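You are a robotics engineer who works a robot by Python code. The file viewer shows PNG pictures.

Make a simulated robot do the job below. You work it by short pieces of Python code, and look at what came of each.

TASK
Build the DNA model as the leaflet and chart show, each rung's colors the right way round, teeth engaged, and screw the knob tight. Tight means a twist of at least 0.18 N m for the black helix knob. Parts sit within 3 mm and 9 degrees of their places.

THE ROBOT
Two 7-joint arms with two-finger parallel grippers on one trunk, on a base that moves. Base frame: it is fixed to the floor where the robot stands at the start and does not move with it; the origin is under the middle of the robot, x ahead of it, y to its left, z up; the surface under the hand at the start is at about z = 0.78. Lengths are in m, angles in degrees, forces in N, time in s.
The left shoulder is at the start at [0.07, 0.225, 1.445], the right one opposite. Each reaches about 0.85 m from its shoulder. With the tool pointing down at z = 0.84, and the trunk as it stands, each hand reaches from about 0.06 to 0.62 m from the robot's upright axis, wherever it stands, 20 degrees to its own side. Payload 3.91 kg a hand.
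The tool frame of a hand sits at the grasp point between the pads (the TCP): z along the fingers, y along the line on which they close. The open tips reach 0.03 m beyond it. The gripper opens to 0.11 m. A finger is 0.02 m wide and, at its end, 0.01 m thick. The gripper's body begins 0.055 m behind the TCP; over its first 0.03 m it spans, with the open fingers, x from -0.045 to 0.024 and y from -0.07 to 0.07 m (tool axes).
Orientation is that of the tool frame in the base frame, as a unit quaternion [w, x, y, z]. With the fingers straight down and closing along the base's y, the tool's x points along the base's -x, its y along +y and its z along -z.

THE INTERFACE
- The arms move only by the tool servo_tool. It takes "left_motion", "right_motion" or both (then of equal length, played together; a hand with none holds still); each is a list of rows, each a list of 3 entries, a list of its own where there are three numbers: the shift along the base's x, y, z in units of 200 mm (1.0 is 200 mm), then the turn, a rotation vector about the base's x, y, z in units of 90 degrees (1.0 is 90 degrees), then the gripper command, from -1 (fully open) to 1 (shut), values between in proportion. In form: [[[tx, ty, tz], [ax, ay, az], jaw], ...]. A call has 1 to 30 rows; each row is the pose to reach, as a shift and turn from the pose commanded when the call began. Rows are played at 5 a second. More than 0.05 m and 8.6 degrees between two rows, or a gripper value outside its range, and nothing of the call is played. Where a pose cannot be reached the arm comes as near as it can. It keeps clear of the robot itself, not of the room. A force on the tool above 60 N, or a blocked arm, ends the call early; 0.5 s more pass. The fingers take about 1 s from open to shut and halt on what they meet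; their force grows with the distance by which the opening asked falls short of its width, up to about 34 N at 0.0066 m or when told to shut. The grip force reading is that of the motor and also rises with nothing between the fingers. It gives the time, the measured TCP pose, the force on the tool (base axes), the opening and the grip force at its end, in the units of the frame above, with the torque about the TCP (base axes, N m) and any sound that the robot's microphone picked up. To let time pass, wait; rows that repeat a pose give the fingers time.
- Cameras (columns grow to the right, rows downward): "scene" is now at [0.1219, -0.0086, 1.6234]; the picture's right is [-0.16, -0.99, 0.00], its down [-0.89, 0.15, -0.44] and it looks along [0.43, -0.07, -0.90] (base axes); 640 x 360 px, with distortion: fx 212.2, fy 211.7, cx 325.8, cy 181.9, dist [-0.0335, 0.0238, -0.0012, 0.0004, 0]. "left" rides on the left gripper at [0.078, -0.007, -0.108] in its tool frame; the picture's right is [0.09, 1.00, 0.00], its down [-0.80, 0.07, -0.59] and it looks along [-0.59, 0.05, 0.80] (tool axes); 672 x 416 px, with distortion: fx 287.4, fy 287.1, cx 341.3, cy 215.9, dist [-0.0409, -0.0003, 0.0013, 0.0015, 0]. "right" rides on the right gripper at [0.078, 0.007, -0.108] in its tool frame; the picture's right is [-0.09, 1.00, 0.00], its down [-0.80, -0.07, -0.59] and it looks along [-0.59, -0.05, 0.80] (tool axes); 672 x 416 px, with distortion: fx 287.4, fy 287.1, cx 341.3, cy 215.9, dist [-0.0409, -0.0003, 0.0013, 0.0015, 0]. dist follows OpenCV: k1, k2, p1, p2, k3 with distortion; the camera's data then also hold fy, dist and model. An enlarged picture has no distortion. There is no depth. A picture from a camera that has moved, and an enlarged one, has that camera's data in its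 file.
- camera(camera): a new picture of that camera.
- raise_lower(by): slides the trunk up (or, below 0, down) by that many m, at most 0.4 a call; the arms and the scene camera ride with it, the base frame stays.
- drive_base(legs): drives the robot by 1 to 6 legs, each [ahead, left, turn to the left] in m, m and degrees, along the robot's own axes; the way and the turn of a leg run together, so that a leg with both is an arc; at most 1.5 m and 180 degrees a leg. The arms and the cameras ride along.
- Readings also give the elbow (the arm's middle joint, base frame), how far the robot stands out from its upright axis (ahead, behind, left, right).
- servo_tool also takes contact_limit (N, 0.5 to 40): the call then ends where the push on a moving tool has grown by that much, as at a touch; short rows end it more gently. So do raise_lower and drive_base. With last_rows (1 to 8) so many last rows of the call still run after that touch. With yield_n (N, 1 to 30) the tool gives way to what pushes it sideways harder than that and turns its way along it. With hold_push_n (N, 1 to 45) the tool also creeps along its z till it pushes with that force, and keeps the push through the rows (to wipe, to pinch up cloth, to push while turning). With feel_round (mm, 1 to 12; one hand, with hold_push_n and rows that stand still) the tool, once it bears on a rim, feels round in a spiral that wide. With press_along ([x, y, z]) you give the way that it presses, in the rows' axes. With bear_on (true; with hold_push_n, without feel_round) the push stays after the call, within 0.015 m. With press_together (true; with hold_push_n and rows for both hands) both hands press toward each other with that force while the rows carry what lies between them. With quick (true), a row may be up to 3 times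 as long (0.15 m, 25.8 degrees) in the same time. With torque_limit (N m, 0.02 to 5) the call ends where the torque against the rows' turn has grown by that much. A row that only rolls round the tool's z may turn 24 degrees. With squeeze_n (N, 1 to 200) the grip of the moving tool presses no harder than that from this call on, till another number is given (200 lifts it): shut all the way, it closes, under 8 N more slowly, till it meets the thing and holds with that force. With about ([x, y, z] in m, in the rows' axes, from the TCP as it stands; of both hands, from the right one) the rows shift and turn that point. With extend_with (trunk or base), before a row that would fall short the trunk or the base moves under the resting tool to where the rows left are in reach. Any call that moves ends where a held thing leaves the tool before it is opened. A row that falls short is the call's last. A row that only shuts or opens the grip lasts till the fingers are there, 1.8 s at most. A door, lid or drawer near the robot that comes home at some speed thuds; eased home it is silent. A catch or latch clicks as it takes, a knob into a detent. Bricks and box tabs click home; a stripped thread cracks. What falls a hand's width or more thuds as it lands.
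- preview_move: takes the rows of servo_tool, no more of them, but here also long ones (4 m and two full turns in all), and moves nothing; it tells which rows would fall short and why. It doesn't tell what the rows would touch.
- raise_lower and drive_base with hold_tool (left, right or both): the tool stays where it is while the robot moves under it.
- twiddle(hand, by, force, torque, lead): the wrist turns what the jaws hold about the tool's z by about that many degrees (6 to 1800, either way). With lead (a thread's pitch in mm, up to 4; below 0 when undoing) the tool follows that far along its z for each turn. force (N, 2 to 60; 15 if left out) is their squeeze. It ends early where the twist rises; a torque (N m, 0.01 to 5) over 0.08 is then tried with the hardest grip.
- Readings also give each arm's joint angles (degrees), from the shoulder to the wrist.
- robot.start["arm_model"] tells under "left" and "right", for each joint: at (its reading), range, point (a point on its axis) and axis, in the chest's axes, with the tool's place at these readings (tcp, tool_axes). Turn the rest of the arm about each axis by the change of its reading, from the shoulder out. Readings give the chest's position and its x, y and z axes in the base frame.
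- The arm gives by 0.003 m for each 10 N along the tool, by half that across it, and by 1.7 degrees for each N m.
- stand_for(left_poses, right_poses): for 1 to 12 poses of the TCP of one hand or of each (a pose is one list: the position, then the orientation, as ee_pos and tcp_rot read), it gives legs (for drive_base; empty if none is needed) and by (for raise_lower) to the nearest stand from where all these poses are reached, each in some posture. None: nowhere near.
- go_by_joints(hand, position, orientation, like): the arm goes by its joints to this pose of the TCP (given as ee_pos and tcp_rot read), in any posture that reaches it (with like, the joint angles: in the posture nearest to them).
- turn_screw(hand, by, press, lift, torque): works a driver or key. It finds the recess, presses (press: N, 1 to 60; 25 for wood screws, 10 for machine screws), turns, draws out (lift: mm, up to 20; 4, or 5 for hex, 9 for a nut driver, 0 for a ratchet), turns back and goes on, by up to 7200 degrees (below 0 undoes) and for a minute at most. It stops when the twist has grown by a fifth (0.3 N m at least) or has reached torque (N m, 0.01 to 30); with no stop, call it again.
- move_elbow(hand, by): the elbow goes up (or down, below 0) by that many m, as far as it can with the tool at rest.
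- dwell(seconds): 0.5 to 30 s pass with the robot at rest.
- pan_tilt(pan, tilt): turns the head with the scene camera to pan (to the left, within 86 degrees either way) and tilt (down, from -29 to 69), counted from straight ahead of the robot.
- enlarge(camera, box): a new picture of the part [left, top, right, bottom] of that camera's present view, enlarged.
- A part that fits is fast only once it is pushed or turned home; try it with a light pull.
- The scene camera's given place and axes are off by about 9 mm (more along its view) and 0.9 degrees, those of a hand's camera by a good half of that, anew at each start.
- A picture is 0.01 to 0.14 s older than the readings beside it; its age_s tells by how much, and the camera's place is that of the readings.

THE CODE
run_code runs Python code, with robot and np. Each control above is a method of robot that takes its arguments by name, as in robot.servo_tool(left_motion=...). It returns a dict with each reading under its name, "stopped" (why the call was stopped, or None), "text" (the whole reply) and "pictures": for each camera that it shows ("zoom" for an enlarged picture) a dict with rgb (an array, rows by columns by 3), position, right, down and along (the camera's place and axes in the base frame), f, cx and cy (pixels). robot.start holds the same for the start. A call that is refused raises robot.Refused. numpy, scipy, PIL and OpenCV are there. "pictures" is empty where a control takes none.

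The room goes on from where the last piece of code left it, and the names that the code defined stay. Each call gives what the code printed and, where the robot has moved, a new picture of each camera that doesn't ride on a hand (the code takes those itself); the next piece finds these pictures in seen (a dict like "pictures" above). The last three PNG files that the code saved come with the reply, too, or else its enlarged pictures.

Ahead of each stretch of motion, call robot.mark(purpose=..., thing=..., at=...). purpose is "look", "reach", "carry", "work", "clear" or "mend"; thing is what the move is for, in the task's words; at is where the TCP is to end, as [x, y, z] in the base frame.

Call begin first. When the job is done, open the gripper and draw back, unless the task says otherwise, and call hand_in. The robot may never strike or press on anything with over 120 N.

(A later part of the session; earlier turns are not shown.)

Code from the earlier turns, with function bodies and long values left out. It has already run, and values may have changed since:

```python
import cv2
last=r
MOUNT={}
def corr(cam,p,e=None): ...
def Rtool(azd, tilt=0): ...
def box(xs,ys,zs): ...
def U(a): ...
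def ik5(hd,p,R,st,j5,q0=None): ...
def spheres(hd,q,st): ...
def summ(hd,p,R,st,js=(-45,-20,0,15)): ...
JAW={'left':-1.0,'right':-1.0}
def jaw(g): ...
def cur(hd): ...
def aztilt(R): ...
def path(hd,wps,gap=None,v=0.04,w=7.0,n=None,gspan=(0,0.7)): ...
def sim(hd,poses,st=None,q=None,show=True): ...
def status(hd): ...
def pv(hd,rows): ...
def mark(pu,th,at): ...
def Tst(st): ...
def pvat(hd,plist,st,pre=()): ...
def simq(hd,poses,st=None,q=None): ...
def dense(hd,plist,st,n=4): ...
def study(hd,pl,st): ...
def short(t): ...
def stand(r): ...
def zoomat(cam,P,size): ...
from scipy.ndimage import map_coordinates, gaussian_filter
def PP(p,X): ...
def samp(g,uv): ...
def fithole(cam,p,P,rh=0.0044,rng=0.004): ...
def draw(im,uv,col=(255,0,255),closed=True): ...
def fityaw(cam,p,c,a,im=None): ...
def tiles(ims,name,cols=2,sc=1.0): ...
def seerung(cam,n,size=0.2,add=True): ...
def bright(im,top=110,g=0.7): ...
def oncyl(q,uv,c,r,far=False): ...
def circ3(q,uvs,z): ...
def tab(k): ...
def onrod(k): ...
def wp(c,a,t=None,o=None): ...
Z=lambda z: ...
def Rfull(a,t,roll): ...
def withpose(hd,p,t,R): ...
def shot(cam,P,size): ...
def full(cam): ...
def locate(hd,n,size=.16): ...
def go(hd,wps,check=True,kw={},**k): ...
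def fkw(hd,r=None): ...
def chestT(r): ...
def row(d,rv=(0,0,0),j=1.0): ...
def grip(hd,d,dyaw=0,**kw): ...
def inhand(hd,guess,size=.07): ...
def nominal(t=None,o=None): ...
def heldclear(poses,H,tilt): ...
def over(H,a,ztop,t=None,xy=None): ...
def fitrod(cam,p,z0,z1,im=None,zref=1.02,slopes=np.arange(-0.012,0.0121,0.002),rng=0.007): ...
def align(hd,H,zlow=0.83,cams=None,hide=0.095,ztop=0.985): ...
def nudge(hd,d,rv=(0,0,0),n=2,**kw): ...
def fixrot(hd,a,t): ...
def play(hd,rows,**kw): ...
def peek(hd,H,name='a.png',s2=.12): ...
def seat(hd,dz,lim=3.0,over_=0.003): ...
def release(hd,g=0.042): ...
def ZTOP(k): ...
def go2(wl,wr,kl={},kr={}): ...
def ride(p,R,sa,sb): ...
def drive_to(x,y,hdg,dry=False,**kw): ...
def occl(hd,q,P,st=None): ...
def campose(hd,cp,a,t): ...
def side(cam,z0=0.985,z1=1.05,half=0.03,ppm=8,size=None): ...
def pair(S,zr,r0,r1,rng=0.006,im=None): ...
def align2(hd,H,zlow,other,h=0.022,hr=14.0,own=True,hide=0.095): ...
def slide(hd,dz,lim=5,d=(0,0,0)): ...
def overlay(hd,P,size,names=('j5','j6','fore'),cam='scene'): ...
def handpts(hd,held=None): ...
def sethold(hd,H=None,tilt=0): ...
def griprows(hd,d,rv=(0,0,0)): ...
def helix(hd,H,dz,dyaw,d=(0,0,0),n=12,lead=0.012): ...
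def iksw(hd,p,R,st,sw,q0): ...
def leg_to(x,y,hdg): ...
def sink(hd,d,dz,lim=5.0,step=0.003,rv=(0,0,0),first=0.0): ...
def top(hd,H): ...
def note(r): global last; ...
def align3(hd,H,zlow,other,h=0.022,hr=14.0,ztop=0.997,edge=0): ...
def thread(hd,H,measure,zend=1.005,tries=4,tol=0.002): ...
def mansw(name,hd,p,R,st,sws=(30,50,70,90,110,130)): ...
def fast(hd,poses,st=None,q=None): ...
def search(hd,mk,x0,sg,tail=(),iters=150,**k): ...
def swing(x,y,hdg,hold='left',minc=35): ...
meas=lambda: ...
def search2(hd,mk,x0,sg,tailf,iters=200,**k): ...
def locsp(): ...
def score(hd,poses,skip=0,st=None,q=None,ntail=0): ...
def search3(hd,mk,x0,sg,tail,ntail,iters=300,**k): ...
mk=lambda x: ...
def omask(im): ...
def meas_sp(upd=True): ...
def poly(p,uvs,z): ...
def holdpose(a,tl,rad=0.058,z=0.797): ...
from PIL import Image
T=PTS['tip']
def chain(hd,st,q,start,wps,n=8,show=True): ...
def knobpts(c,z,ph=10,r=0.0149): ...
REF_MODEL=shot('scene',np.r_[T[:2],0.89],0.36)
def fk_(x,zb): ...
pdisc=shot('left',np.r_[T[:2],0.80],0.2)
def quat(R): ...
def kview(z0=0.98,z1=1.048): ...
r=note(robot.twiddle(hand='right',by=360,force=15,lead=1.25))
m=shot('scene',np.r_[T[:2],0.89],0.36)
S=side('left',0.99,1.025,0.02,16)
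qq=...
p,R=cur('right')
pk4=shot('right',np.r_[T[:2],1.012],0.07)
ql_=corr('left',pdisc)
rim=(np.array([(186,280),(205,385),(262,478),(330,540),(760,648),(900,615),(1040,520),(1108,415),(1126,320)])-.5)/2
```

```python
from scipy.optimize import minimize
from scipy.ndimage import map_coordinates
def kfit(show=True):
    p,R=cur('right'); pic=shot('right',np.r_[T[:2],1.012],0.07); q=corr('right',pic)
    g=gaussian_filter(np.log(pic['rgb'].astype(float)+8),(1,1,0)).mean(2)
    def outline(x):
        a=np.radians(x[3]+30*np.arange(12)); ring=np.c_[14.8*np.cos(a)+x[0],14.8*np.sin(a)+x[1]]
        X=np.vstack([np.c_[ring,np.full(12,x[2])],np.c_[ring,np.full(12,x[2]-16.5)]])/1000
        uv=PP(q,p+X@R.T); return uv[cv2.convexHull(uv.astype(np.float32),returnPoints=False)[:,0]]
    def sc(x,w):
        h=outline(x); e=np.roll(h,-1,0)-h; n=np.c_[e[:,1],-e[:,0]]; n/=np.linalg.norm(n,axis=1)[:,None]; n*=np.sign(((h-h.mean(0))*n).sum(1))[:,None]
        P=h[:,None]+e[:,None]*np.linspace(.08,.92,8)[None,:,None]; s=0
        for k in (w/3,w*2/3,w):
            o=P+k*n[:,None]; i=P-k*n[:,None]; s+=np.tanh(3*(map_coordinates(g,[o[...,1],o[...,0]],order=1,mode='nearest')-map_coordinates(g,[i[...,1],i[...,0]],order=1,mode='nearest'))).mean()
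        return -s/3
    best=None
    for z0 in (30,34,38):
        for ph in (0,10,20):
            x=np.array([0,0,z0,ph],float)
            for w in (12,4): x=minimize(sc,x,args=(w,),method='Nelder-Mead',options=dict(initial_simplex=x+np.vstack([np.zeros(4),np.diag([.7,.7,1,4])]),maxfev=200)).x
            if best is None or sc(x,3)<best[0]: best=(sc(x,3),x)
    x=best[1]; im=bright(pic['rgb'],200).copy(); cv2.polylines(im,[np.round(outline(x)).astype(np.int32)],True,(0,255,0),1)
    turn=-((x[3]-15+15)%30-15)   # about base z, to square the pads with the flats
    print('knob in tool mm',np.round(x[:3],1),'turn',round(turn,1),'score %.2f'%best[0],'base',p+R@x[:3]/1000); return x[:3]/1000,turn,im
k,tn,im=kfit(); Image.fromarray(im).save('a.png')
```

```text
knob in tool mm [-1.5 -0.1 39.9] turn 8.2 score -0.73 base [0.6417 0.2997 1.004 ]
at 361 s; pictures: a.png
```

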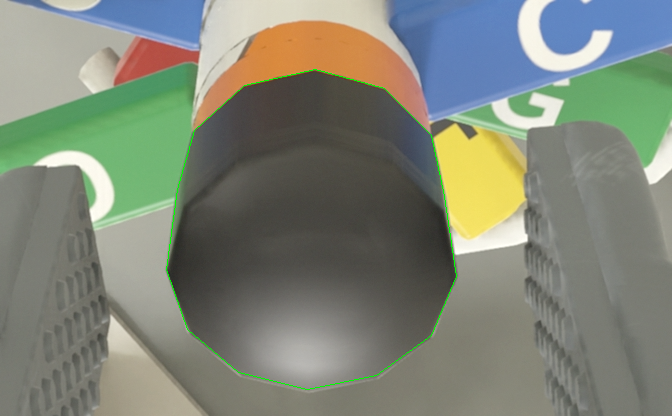

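```python
def kclose(d,tn):
    j0=JAW['right']; d=np.array(d,float); return play('right',[row(d,(0,0,tn),j0+.05),row(d,(0,0,tn),jaw(0.032)),row(d,(0,0,tn),1)])
def kturn(by,step=15,push=3,tl=0.15):
    n=int(np.ceil(by/step))+1; sp=np.minimum(np.minimum(np.arange(1,n+1),np.arange(n,0,-1))/2,1); A=by*np.cumsum(sp)/sp.sum()
    rows=[row((0,0,0),(0,0,-a),1) for a in A]; assert pv('right',rows)
    return play('right',rows,torque_limit=tl,hold_push_n=push)
r=kclose((0,0,-0.002),8); print(r.get('right_mean force'))
assert np.linalg.norm(last['right_ft_force'])<8
r=kturn(180)
kview()
```

```text
right [0.6442 0.2991 1.0403] az 55.0 tilt -0.4 roll -0.0 gap 0.0283 gf 34.2 F [-1.2, -0.3, 0.2] M [0.09, 0.1, -0.03] q [  64    3  -55   34  -83  -41 -111] {'rodhand': (30, 'hand')}
  chest [0.0491, 0.2226, 1.4463] t 362.7
[-0.22, -0.11, 0.24]
preview: every row is in reach
right [0.6419 0.3019 1.0399] az 234.5 tilt -0.4 roll -0.0 gap 0.0283 gf 33.9 F [0.3, 1.4, 2.8] M [0.04, -0.02, 0.03] q [ 55  -2 -23  33 -80 -72  55] {'rodhand': (28, 'hand')}
  chest [0.0481, 0.2253, 1.4454] t 365.7
at 366 s; pictures: scene, a.png
```

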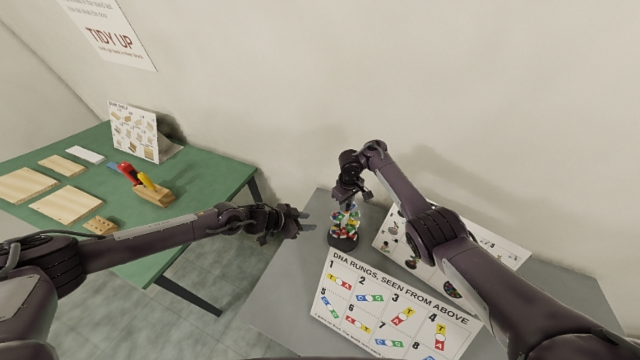

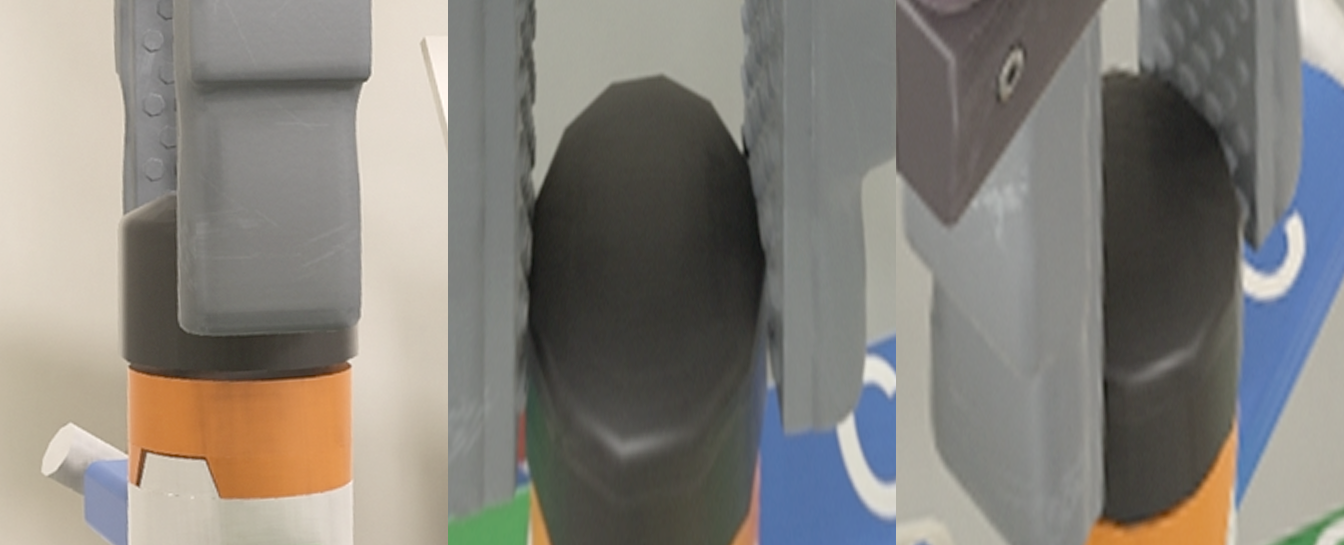

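```python
def backrows(by,step=21):
    jo=jaw(0.040); n=int(np.ceil(by/step))+1; sp=np.minimum(np.minimum(np.arange(1,n+1),np.arange(n,0,-1))/2,1); A=by*np.cumsum(sp)/sp.sum()
    return [row((0,0,0),(0,0,0),jo)]+[row((0,0,0),(0,0,a),jo) for a in A]
G1=side('left',0.99,1.025,0.02,16)
rows=backrows(180); assert pv('right',rows); play('right',rows)
k,tn,im=kfit(); p,R=cur('right'); print(p)
assert 1.0365<p[2]<1.044 and abs(k[1])<0.002
kclose(R@[0,k[1]*.7,0],tn)
assert np.linalg.norm(last['right_ft_force'])<8
r=kturn(180)
G2=side('left',0.99,1.025,0.02,16); Image.fromarray(bright(np.hstack([G1['im'],G2['im']]),200)).save('a.png')
```

```text
preview: every row is in reach
right [0.6429 0.3006 1.0384] az 54.9 tilt -0.3 roll 0.3 gap 0.0402 gf 0.0 F [-1.1, 0.3, 0.0] M [0.04, 0.02, 0.04] q [  66    3  -60   33  -82  -36 -109] {'rodhand': (30, 'hand')}
  chest [0.0498, 0.223, 1.4457] t 368.9
knob in tool mm [-0.5 -0.3 35.8] turn -0.2 score -0.72 base [0.6426 0.3004 1.0026]
[0.6429 0.3006 1.0384]
right [0.6434 0.2995 1.0378] az 54.4 tilt -0.5 roll 0.1 gap 0.0287 gf 34.3 F [0.5, 0.8, 1.1] M [-0.08, -0.08, -0.01] q [  66    3  -60   34  -82  -36 -109] {'rodhand': (30, 'hand')}
  chest [0.0499, 0.2233, 1.4457] t 370.5
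preview: every row is in reach
right [0.6431 0.3005 1.0392] az 234.6 tilt -0.2 roll 0.2 gap 0.0287 gf 34.1 F [5.2, 3.1, 3.0] M [0.05, -0.03, 0.04] q [ 57  -1 -29  33 -82 -66  58] {'rodhand': (31, 'hand')}
  chest [0.0511, 0.2235, 1.4451] t 373.5
at 373 s; pictures: scene, a.png
```

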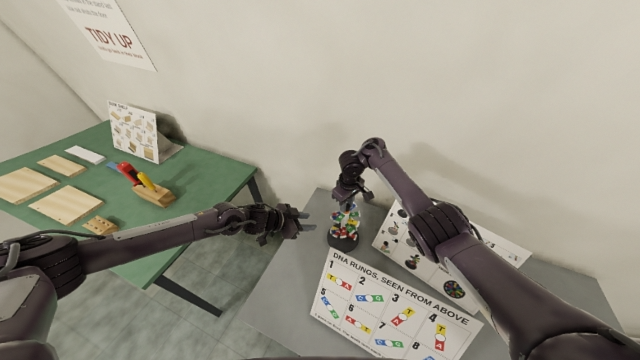

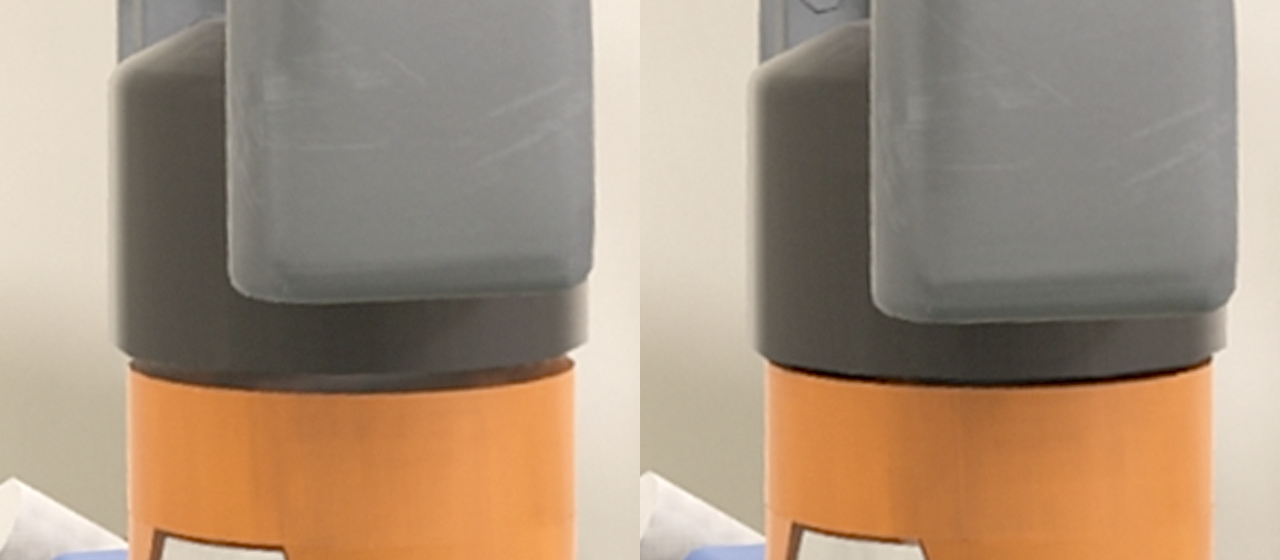

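```python
aa=np.arange(79-18,79+7*36+18,3.); HEL=np.vstack([np.array([np.r_[0.6435,0.3005,0.821+0.022*(a-79)/36]+r_*U(a+o) for a in aa]) for o in (0,180) for r_ in (0.053,0.04)])
def lhand(g):
    Rm,pm=MOUNT['left']
    return np.vstack([box(np.linspace(-.045,.024,5),np.linspace(-.07,.07,11),[-.055,-.085,-.1]),box(np.linspace(-.02,.02,4),np.linspace(-.02,.02,4),[0.002,-.026])@Rm+pm,
      box([-.01,.01],[-g/2-.01,-g/2,g/2,g/2+.01],np.linspace(.03,0,5)),box([-.011,.011],[-g/2-.018,-g/2,g/2,g/2+.018],np.linspace(0,-.055,8))])
HA,HT=141,47
WLH=[(holdpose(137,48,0.135,0.90)[0],137,48),(holdpose(HA,HT,0.095,0.818)[0],HA,HT),(holdpose(HA,HT,0.061,0.801)[0],HA,HT)]
rr=backrows(180,16); rl,pl=path('left',WLH,n=len(rr),gap=0.0); 
for (p,R),rw in zip(pl,rl):
    g=(1-rw[2])*0.055; X=lhand(g)@R.T+p
    print(p,round(rw[2],2),'helix %.0f'%((np.linalg.norm(X[:,None]-HEL[None],axis=2).min()-.004)*1000),'low %.3f'%X[:,2].min(),'cam low %.3f'%X[165:197,2].min())
sim('left',pl); print(robot.preview_move(left_motion=rl,right_motion=rr)['text'][:400])
```

```text
[0.5346 0.423  1.0269] 0.27 helix 89 low 1.000 cam low 1.016
[0.5346 0.4213 1.0137] 0.33 helix 83 low 0.986 cam low 1.004
[0.5346 0.4181 0.994 ] 0.42 helix 75 low 0.967 cam low 0.985
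[0.5347 0.4143 0.9744] 0.51 helix 72 low 0.947 cam low 0.966
[0.5347 0.4099 0.955 ] 0.6 helix 71 low 0.928 cam low 0.947
[0.5348 0.4049 0.9356] 0.69 helix 74 low 0.908 cam low 0.929
[0.5354 0.3996 0.9164] 0.78 helix 72 low 0.889 cam low 0.910
[0.5384 0.3937 0.8976] 0.87 helix 59 low 0.870 cam low 0.892
[0.5434 0.3871 0.8794] 0.96 helix 47 low 0.852 cam low 0.874
[0.5501 0.3795 0.8622] 1.0 helix 37 low 0.834 cam low 0.858
[0.5586 0.3702 0.8469] 1.0 helix 30 low 0.819 cam low 0.842
[0.571  0.3592 0.8359] 1.0 helix 25 low 0.808 cam low 0.831
[0.5808 0.3517 0.8309] 1.0 helix 20 low 0.803 cam low 0.826
[0.5858 0.3479 0.8288] 1.0 helix 16 low 0.801 cam low 0.824
sim left 14 err0 [ 41   8 -95  34  -4  10  56] {'chart': (64, 'hand', 7), 'rodhand': (55, 'hand', 13)}
every row is in reach
at 373 s; pictures: scene
```

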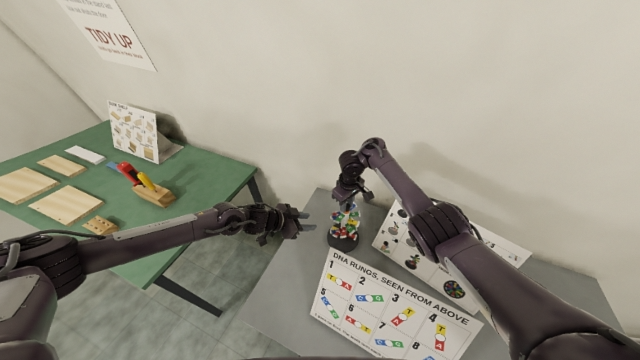

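```python
WLH[-1]=(holdpose(HA,HT,0.0625,0.800)[0],HA,HT)
rr=backrows(180,15); rl,pl=path('left',WLH,n=len(rr),gap=0.0)
assert robot.preview_move(left_motion=rl,right_motion=rr)['text'].startswith('every')
mark('reach','base of the DNA model',holdpose(HA,HT,0.0625,0.791)[0])
note(robot.servo_tool(left_motion=rl,right_motion=rr)); JAW['left']=rl[-1][2]; JAW['right']=rr[-1][2]; status('left'); status('right')
k,tn,im=kfit(); m=shot('scene',np.r_[T[:2],0.88]+0.01*U(140),0.38); l=shot('left',np.r_[T[:2],0.80]+0.05*U(141),0.16)
tiles([m['rgb'],bright(l['rgb'],200)[::-1,::-1],im,full('left')[::-1,::-1]],'a.png')
```

```text
left [0.5839 0.3486 0.8291] az 141.1 tilt 47.1 roll 0.0 gap 0.0 gf 26.8 F [0.1, 0.4, 0.3] M [-0.03, 0.02, -0.01] q [ 41   9 -93  37  -4   9  54] {'rodhand': (55, 'hand')}
right [0.6432 0.3011 1.0377] az 54.3 tilt -0.3 roll 0.3 gap 0.0403 gf 0.0 F [0.2, 1.0, -0.1] M [0.03, -0.01, -0.04] q [  67    3  -65   34  -82  -32 -107] {'rodhand': (30, 'hand')}
knob in tool mm [ 0.5  0.5 34.7] turn -0.3 score -0.73 base [0.6441 0.3013 1.003 ]
at 378 s; pictures: scene, a.png
```

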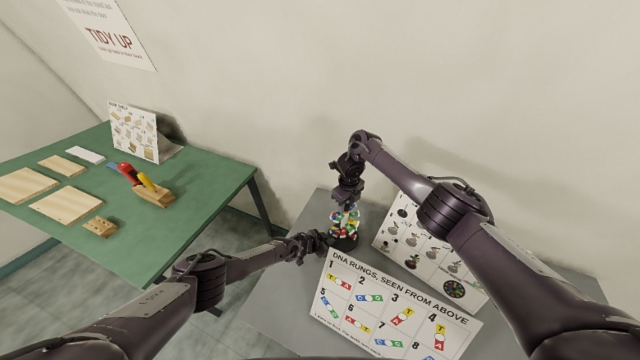

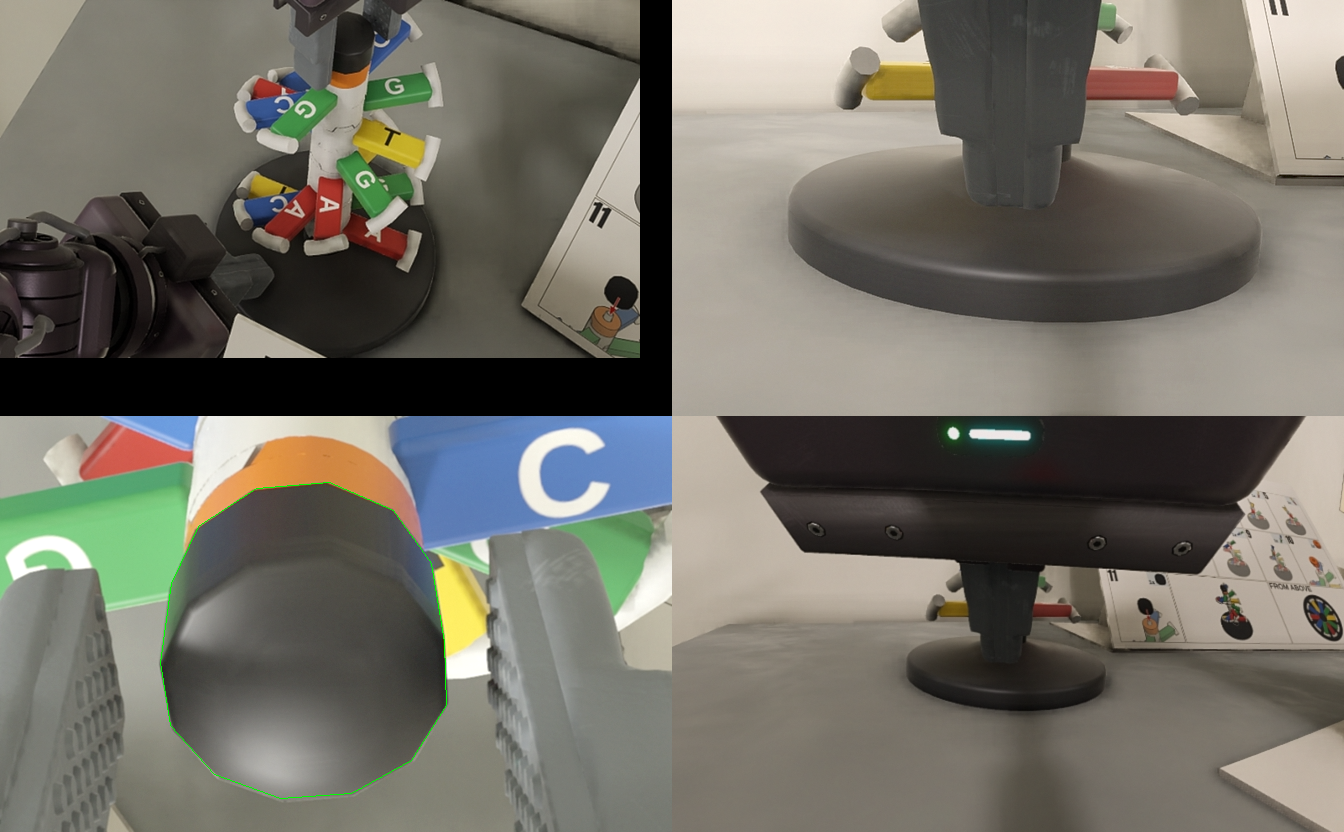

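```python
mark('work','base of the DNA model',holdpose(HA,HT,0.06,0.789)[0])
sink('left',-0.003*U(141),0.016,lim=3,step=0.004,first=0.002)
assert last['stopped']
r=play('left',[row((0,0,0),(0,0,0),1)]*6,hold_push_n=12,press_along=[0,0,-1],bear_on=True); print(r.get('left_mean force'))
status('right'); k,tn,im=kfit(); M0=shot('scene',np.r_[T[:2],0.88]+0.01*U(140),0.38); L0=shot('left',np.r_[T[:2],0.80]+0.05*U(141),0.16)
tiles([M0['rgb'],bright(L0['rgb'],200)[::-1,::-1],im],'a.png')
```

```text
STOPPED: stopped in row 6 (left hand): the force on the tool changed by as much as was asked; the commanded pose now lies on the row's line
left [0.5896 0.3466 0.8213] az 141.1 tilt 47.2 roll -0.1 gap 0.0 gf 26.3 F [-0.5, -0.9, 0.5] M [-0.01, 0.0, -0.02] q [ 40   5 -93  30  -4  12  54] {'rodhand': (50, 'hand')}
  chest [0.0508, 0.221, 1.4457] t 379.9
left_still pressing with : 12
left [0.5896 0.3471 0.8211] az 140.9 tilt 47.4 roll -0.2 gap 0.0 gf 26.7 F [-5.4, 1.5, 11.7] M [-0.05, 0.0, -0.03] q [ 40   4 -93  28  -4  13  54] {'rodhand': (51, 'hand')}
  chest [0.0484, 0.222, 1.4444] t 381.4
[-4.7, 1.3, 12.59]
right [0.6416 0.3003 1.0392] az 54.3 tilt -0.3 roll 0.3 gap 0.0403 gf 0.1 F [0.0, -0.1, 0.5] M [0.0, -0.03, 0.02] q [  67    3  -65   33  -82  -32 -107] {'rodhand': (29, 'hand')}
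knob in tool mm [ 0.5  1.3 36. ] turn 1.5 score -0.73 base [0.6432 0.3    1.0032]
at 381 s; pictures: scene, a.png
```

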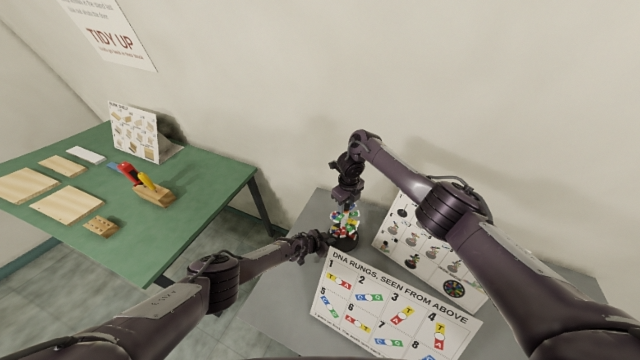

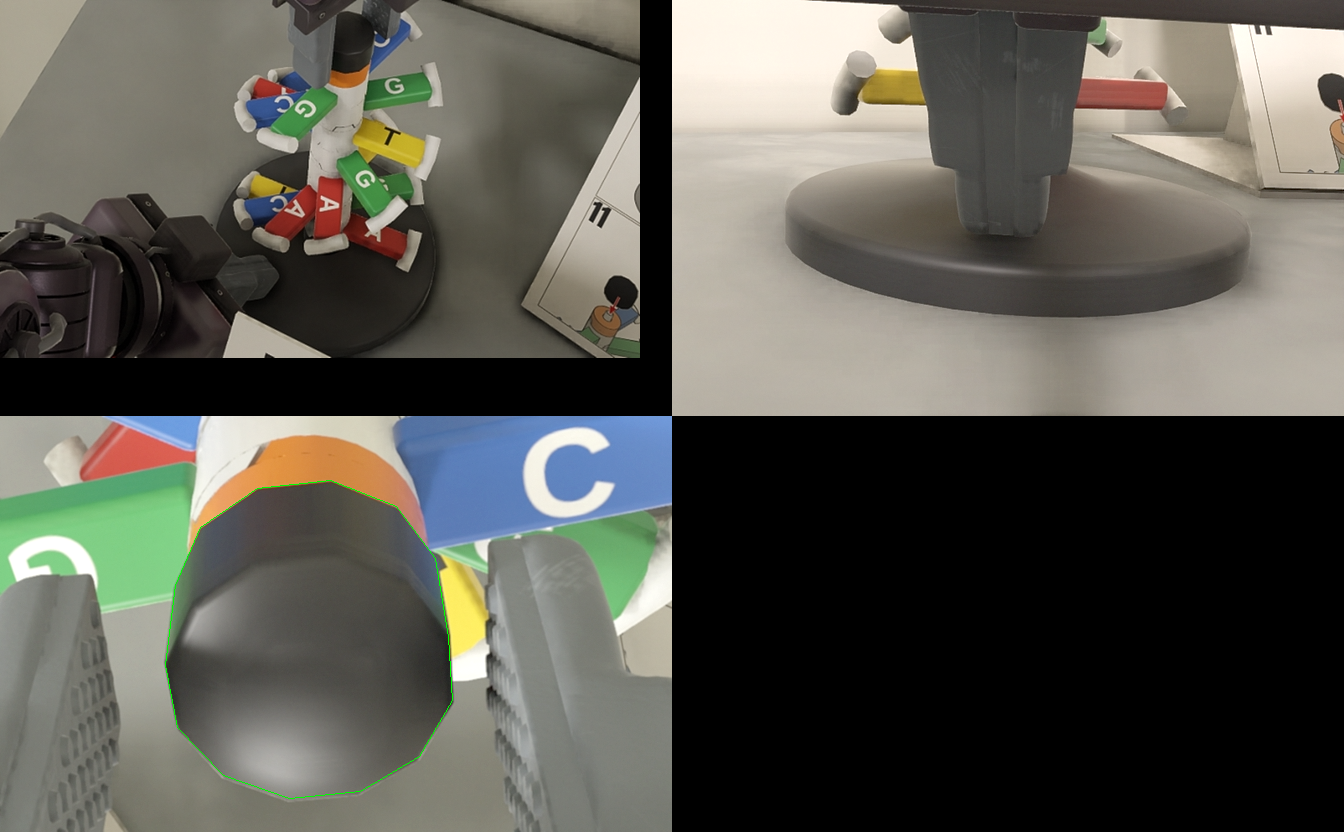

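```python
p,R=cur('right'); mark('work','black helix knob',p+R@[k[0],k[1],0.001])
kclose(R@[0.0005,0.001,0.0005],tn); print(last.get('right_mean force'),last.get('left_mean force'))
assert np.linalg.norm(last['right_ft_force'])<9
A=np.cumsum([7,15,15,15,15,15,15,15,15,10,7,5]+[3]*18); print(A[-1])
rows=[row((0,0,0),(0,0,-a),1) for a in A]; assert pv('right',rows)
r=play('right',rows,torque_limit=0.14,hold_push_n=3); print(r['stopped']); status('left')
M1=shot('scene',np.r_[T[:2],0.88]+0.01*U(140),0.38); k,tn,im=kfit(); tiles([M0['rgb'],M1['rgb'],im],'a.png')
```

```text
left_still pressing with : 12
right [0.6424 0.2981 1.0389] az 55.8 tilt -0.4 roll 0.3 gap 0.0283 gf 33.9 F [0.8, -0.5, 0.4] M [-0.01, -0.04, -0.03] q [  68    3  -65   33  -82  -32 -109] {'rodhand': (30, 'hand')}
  chest [0.0486, 0.2219, 1.4445] t 382.4
[0.93, -0.33, 0.6] [-4.77, 1.75, 11.42]
203
preview: every row is in reach
left_still pressing with : 12
right [0.6434 0.3002 1.038 ] az 212.6 tilt -0.3 roll 0.2 gap 0.0283 gf 34.3 F [3.0, 0.2, 3.6] M [0.06, -0.15, 0.04] q [ 58  -1 -30  32 -80 -65  79] {'rodhand': (31, 'hand')}
  chest [0.049, 0.2212, 1.4449] t 388.8
None
left [0.5909 0.3467 0.8203] az 140.9 tilt 47.4 roll -0.1 gap 0.0 gf 26.3 F [-3.5, 0.8, 10.8] M [-0.04, -0.11, -0.02] q [ 40   4 -93  28  -4  13  53] {'rodhand': (51, 'hand')}
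knob in tool mm [ 0.3 -0.2 36. ] turn 0.8 score -0.80 base [0.643  0.2999 1.002 ]
at 389 s; pictures: scene, a.png
```

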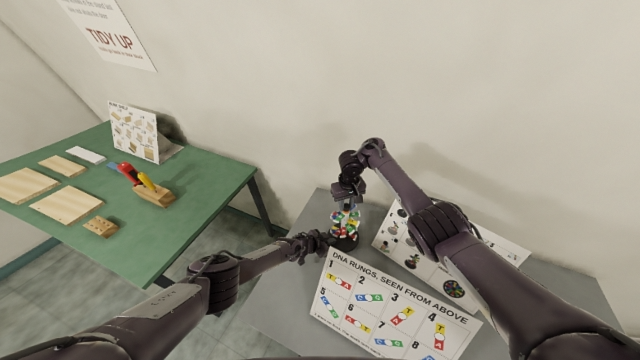

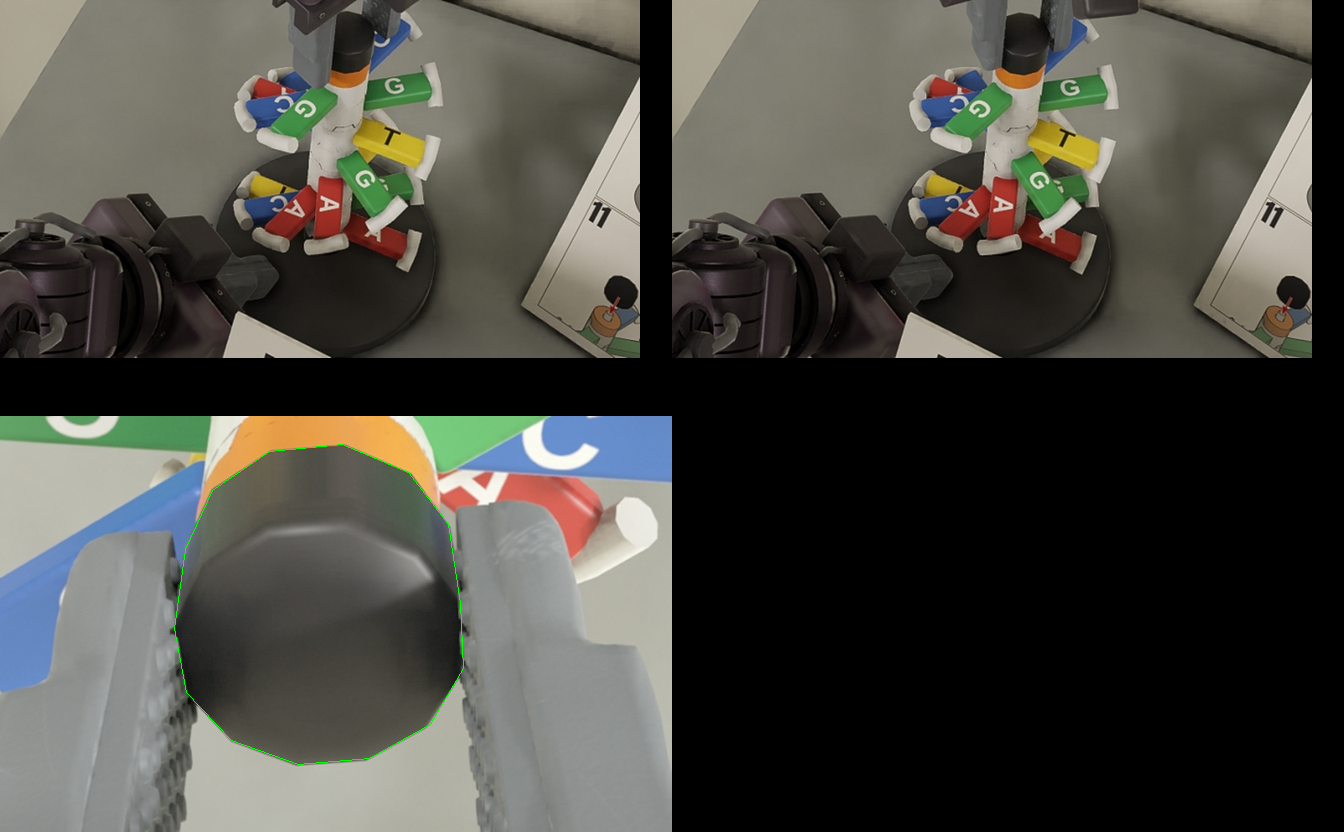

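```python
rows=[row((0,0,0),(0,0,-3*i),1) for i in range(1,26)]; assert pv('right',rows)
r=play('right',rows,torque_limit=0.14,hold_push_n=3); print(r['stopped']); status('left')
M1=shot('scene',np.r_[T[:2],0.88]+0.01*U(140),0.38); k,tn,im=kfit(); tiles([M0['rgb'],M1['rgb'],im],'a.png')
```

```text
preview: every row is in reach
left_still pressing with : 12
right [0.6432 0.298  1.0374] az 137.8 tilt -0.2 roll 0.3 gap 0.0283 gf 34.3 F [3.2, -3.0, 4.0] M [-0.03, -0.14, 0.08] q [ 49  -4 -12  39 -74 -83 141] {'rodhand': (28, 'hand')}
  chest [0.0484, 0.2198, 1.4446] t 394.3
None
left [0.591  0.3466 0.8203] az 140.9 tilt 47.3 roll -0.1 gap 0.0 gf 26.1 F [-3.1, 1.6, 10.9] M [-0.04, -0.08, -0.04] q [ 40   4 -92  28  -4  13  53] {'rodhand': (49, 'hand')}
knob in tool mm [ 0.2 -0.2 36. ] turn 0.4 score -0.79 base [0.6429 0.2982 1.0014]
at 394 s; pictures: scene, a.png
```

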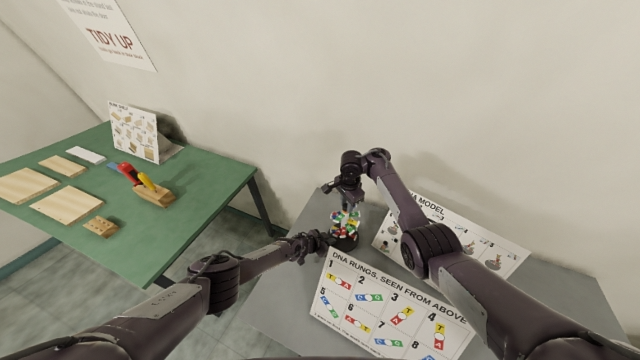

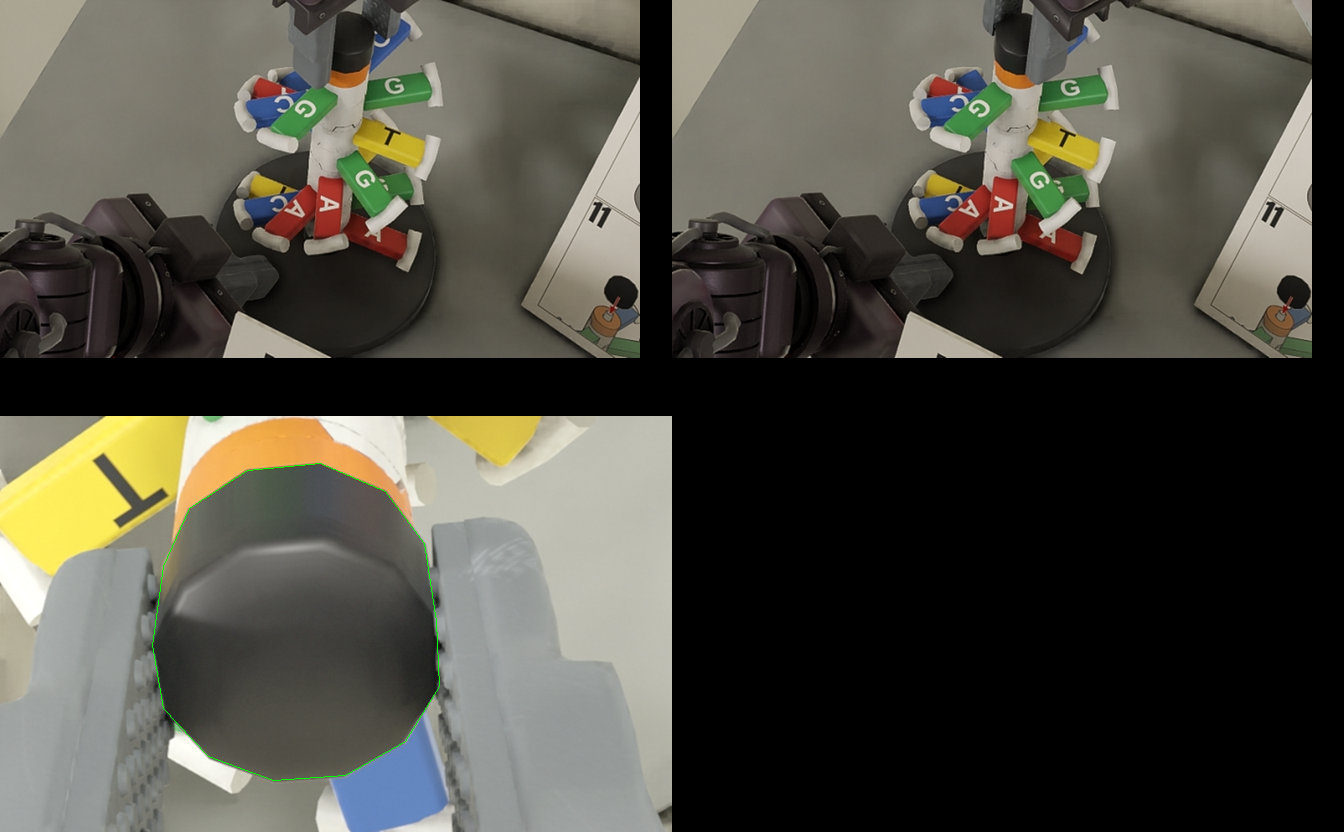

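```python
rows=backrows(180); assert pv('right',rows); play('right',rows)
k,tn,im=kfit(); p,R=cur('right')
assert 0.031<k[2]<0.041 and abs(k[1])<0.003 and abs(k[0])<0.003
kclose(R@[k[0]*.7,k[1]*.8,(k[2]-0.035)*.6],tn); print(last.get('right_mean force'),last.get('left_mean force'))
assert np.linalg.norm(last['right_ft_force'])<9
rows=[row((0,0,0),(0,0,-3*i),1) for i in range(1,31)]; assert pv('right',rows)
r=play('right',rows,torque_limit=0.18,hold_push_n=3); print(r['stopped']); status('left')
M1=shot('scene',np.r_[T[:2],0.88]+0.01*U(140),0.38); k,tn,im=kfit(); tiles([M0['rgb'],M1['rgb'],im],'a.png')
```

```text
preview: every row is in reach
left_still pressing with : 12
right [0.6429 0.3007 1.0362] az 317.9 tilt -0.5 roll 0.3 gap 0.0403 gf 0.0 F [0.2, -1.4, -0.2] M [0.01, -0.01, 0.01] q [ 63   0 -49  30 -82 -47 -18] {'rodhand': (30, 'hand')}
  chest [0.0489, 0.2214, 1.4446] t 397.8
knob in tool mm [-0.1  0.8 34.7] turn -0.1 score -0.72 base [0.6424 0.2999 1.0015]
left_still pressing with : 12
right [0.641  0.299  1.0355] az 317.8 tilt -0.2 roll 0.2 gap 0.0286 gf 33.5 F [0.3, 1.0, 0.8] M [0.07, -0.07, 0.0] q [ 63   1 -49  30 -82 -47 -18] {'rodhand': (29, 'hand')}
  chest [0.0488, 0.2214, 1.4446] t 399.0
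[-0.46, 0.35, -0.24] [-3.0, 0.57, 12.01]
preview: every row is in reach
STOPPED: stopped in row 5 (right hand): the torque grew by the amount asked; the commanded pose is now the measured one
left_still pressing with : 12
right [0.6412 0.2992 1.0355] az 306.9 tilt -0.2 roll 0.1 gap 0.0286 gf 33.7 F [-2.2, 1.6, 2.1] M [0.0, 0.08, -0.11] q [ 63   1 -47  30 -82 -49  -8] {'rodhand': (28, 'hand')}
  chest [0.0474, 0.222, 1.4455] t 401.2
stopped in row 5 (right hand): the torque grew by the amount asked; the commanded pose is now the measured one
left [0.591  0.3467 0.8203] az 140.9 tilt 47.3 roll -0.1 gap 0.0 gf 26.9 F [-1.4, 1.2, 10.9] M [-0.09, -0.11, -0.02] q [ 40   4 -92  27  -4  13  53] {'rodhand': (50, 'hand')}
knob in tool mm [ 0.6 -0.2 34.2] turn -1.0 score -0.64 base [0.6417 0.2987 1.0013]
at 401 s; pictures: scene, a.png
```

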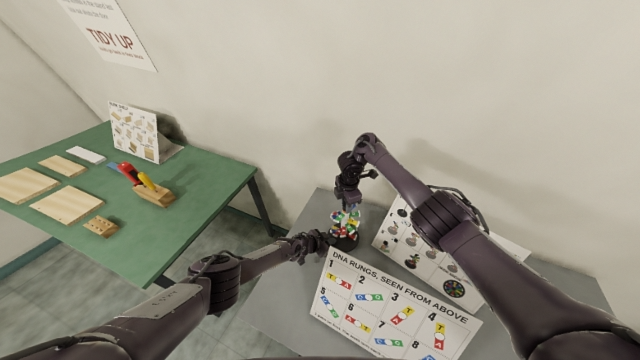

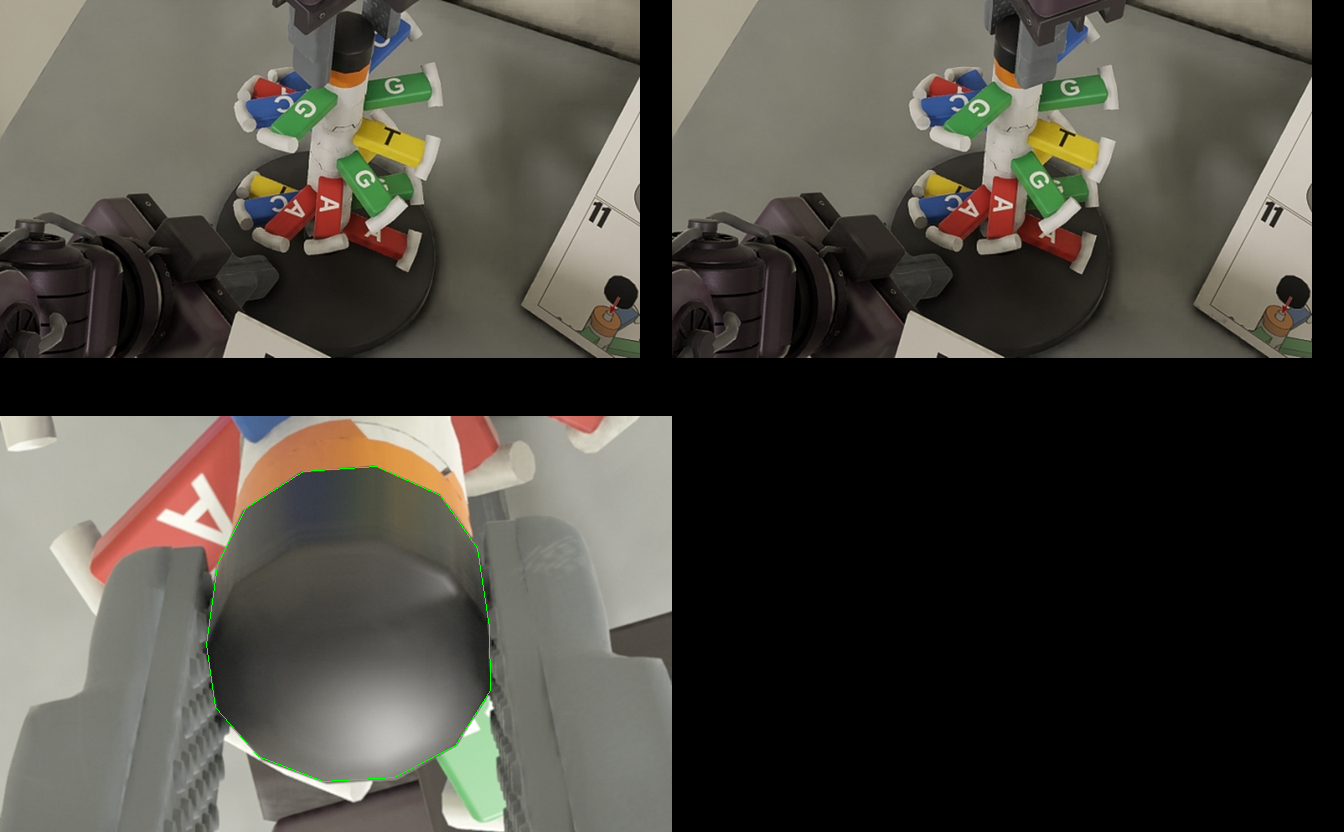

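```python
def tight(by):
    rows=[row((0,0,0),(0,0,-by*i/3),1) for i in range(1,4)]
    r=play('right',rows,torque_limit=max(0.1,0.45-last['right_torque'][2])); return r['right_torque'][2]
for i in range(4):
    mz=tight(4)
    if mz>0.24 or last['stopped']: break
status('left')
M1=shot('scene',np.r_[T[:2],0.88]+0.01*U(140),0.38); k,tn,im=kfit(); tiles([M0['rgb'],M1['rgb'],im],'a.png')
c=robot.camera(camera='right'); print([k for k in c])
```

```text
left_still pressing with : 12
right [0.6413 0.2992 1.0355] az 303.9 tilt -0.3 roll -0.0 gap 0.0286 gf 34.1 F [1.0, 1.8, -0.1] M [-0.01, -0.04, 0.25] q [ 62   1 -47  31 -82 -49  -4] {'rodhand': (28, 'hand')}
  chest [0.0488, 0.221, 1.4442] t 402.0
left [0.591  0.3467 0.8203] az 141.0 tilt 47.5 roll -0.2 gap 0.0 gf 26.7 F [-4.1, -0.1, 13.0] M [-0.08, 0.0, -0.06] q [ 40   4 -92  27  -4  13  53] {'rodhand': (50, 'hand')}
knob in tool mm [ 0.5 -0.2 34.5] turn -0.7 score -0.59 base [0.6418 0.2988 1.001 ]
['stopped', 'text', 'taken', 'pictures']
at 402 s; pictures: scene, a.png
```

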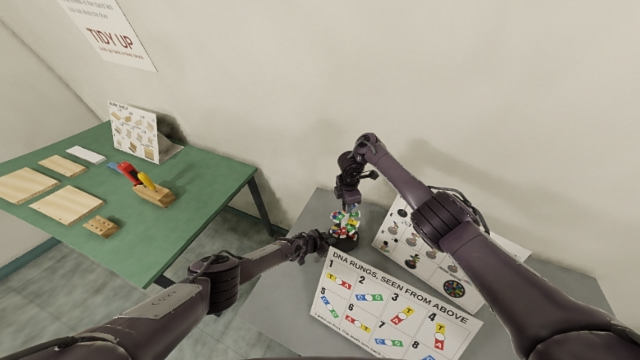

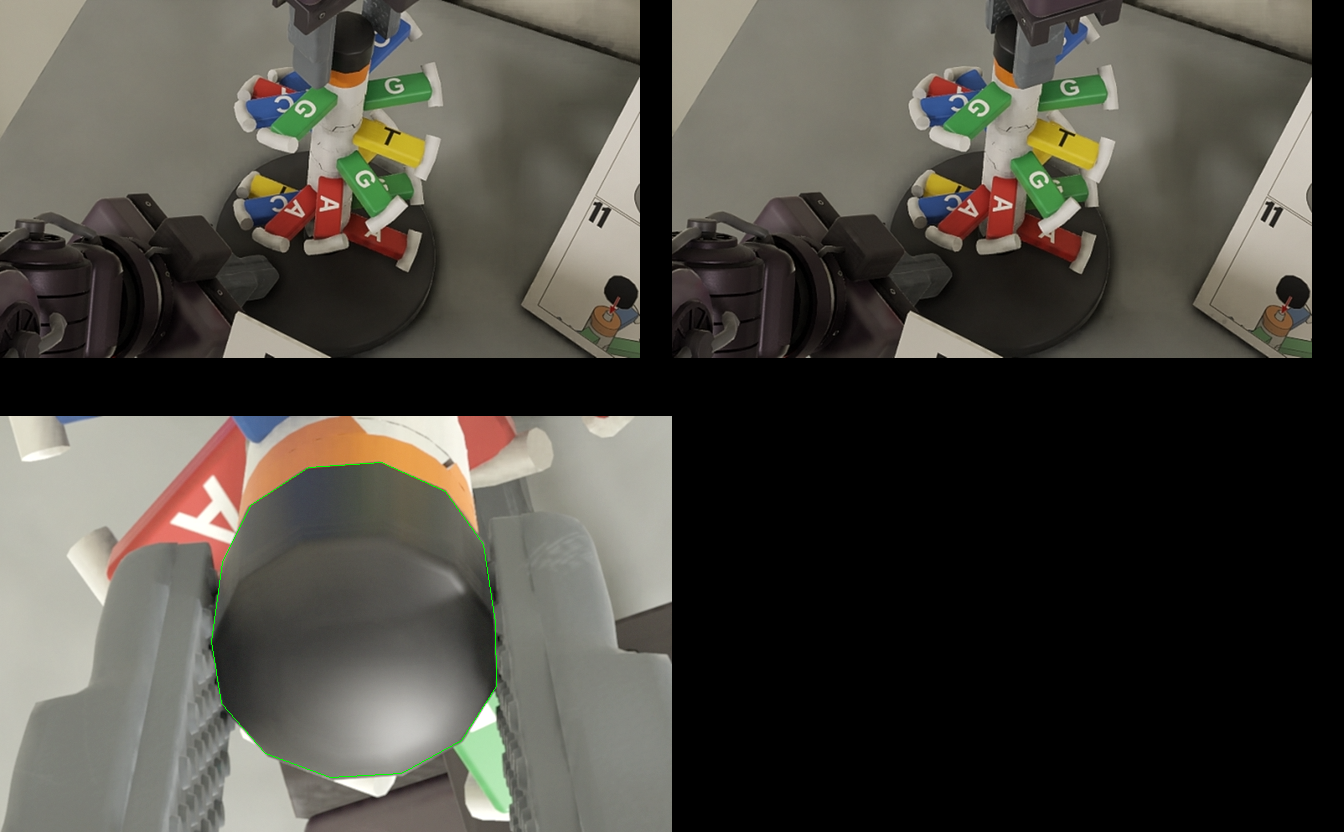

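```python
mz=tight(3.5)
r=note(robot.dwell(seconds=0.5)); status('right'); print(r['right_mean force'],r['left_mean force'])
M1=shot('scene',np.r_[T[:2],0.88]+0.01*U(140),0.38); k,tn,im=kfit(); tiles([M0['rgb'],M1['rgb'],im],'a.png')
```

```text
left_still pressing with : 12
right [0.6413 0.2993 1.0354] az 300.3 tilt -0.4 roll -0.1 gap 0.0286 gf 33.6 F [1.1, -0.9, 1.2] M [0.0, -0.02, 0.33] q [ 62   1 -46  31 -82 -50  -1] {'rodhand': (27, 'hand')}
  chest [0.0469, 0.2219, 1.4458] t 402.9
left_still pressing with : 12
right [0.6413 0.2993 1.0354] az 300.0 tilt -0.4 roll -0.1 gap 0.0286 gf 34.5 F [1.9, -0.3, 1.9] M [0.04, -0.04, 0.21] q [ 62   1 -46  31 -82 -50  -1] {'rodhand': (27, 'hand')}
[2.56, -0.19, 1.54] [-3.27, 0.32, 12.55]
knob in tool mm [ 0.7 -0.3 34.1] turn 0.2 score -0.66 base [0.642  0.2987 1.0013]
at 403 s; pictures: scene, a.png
```

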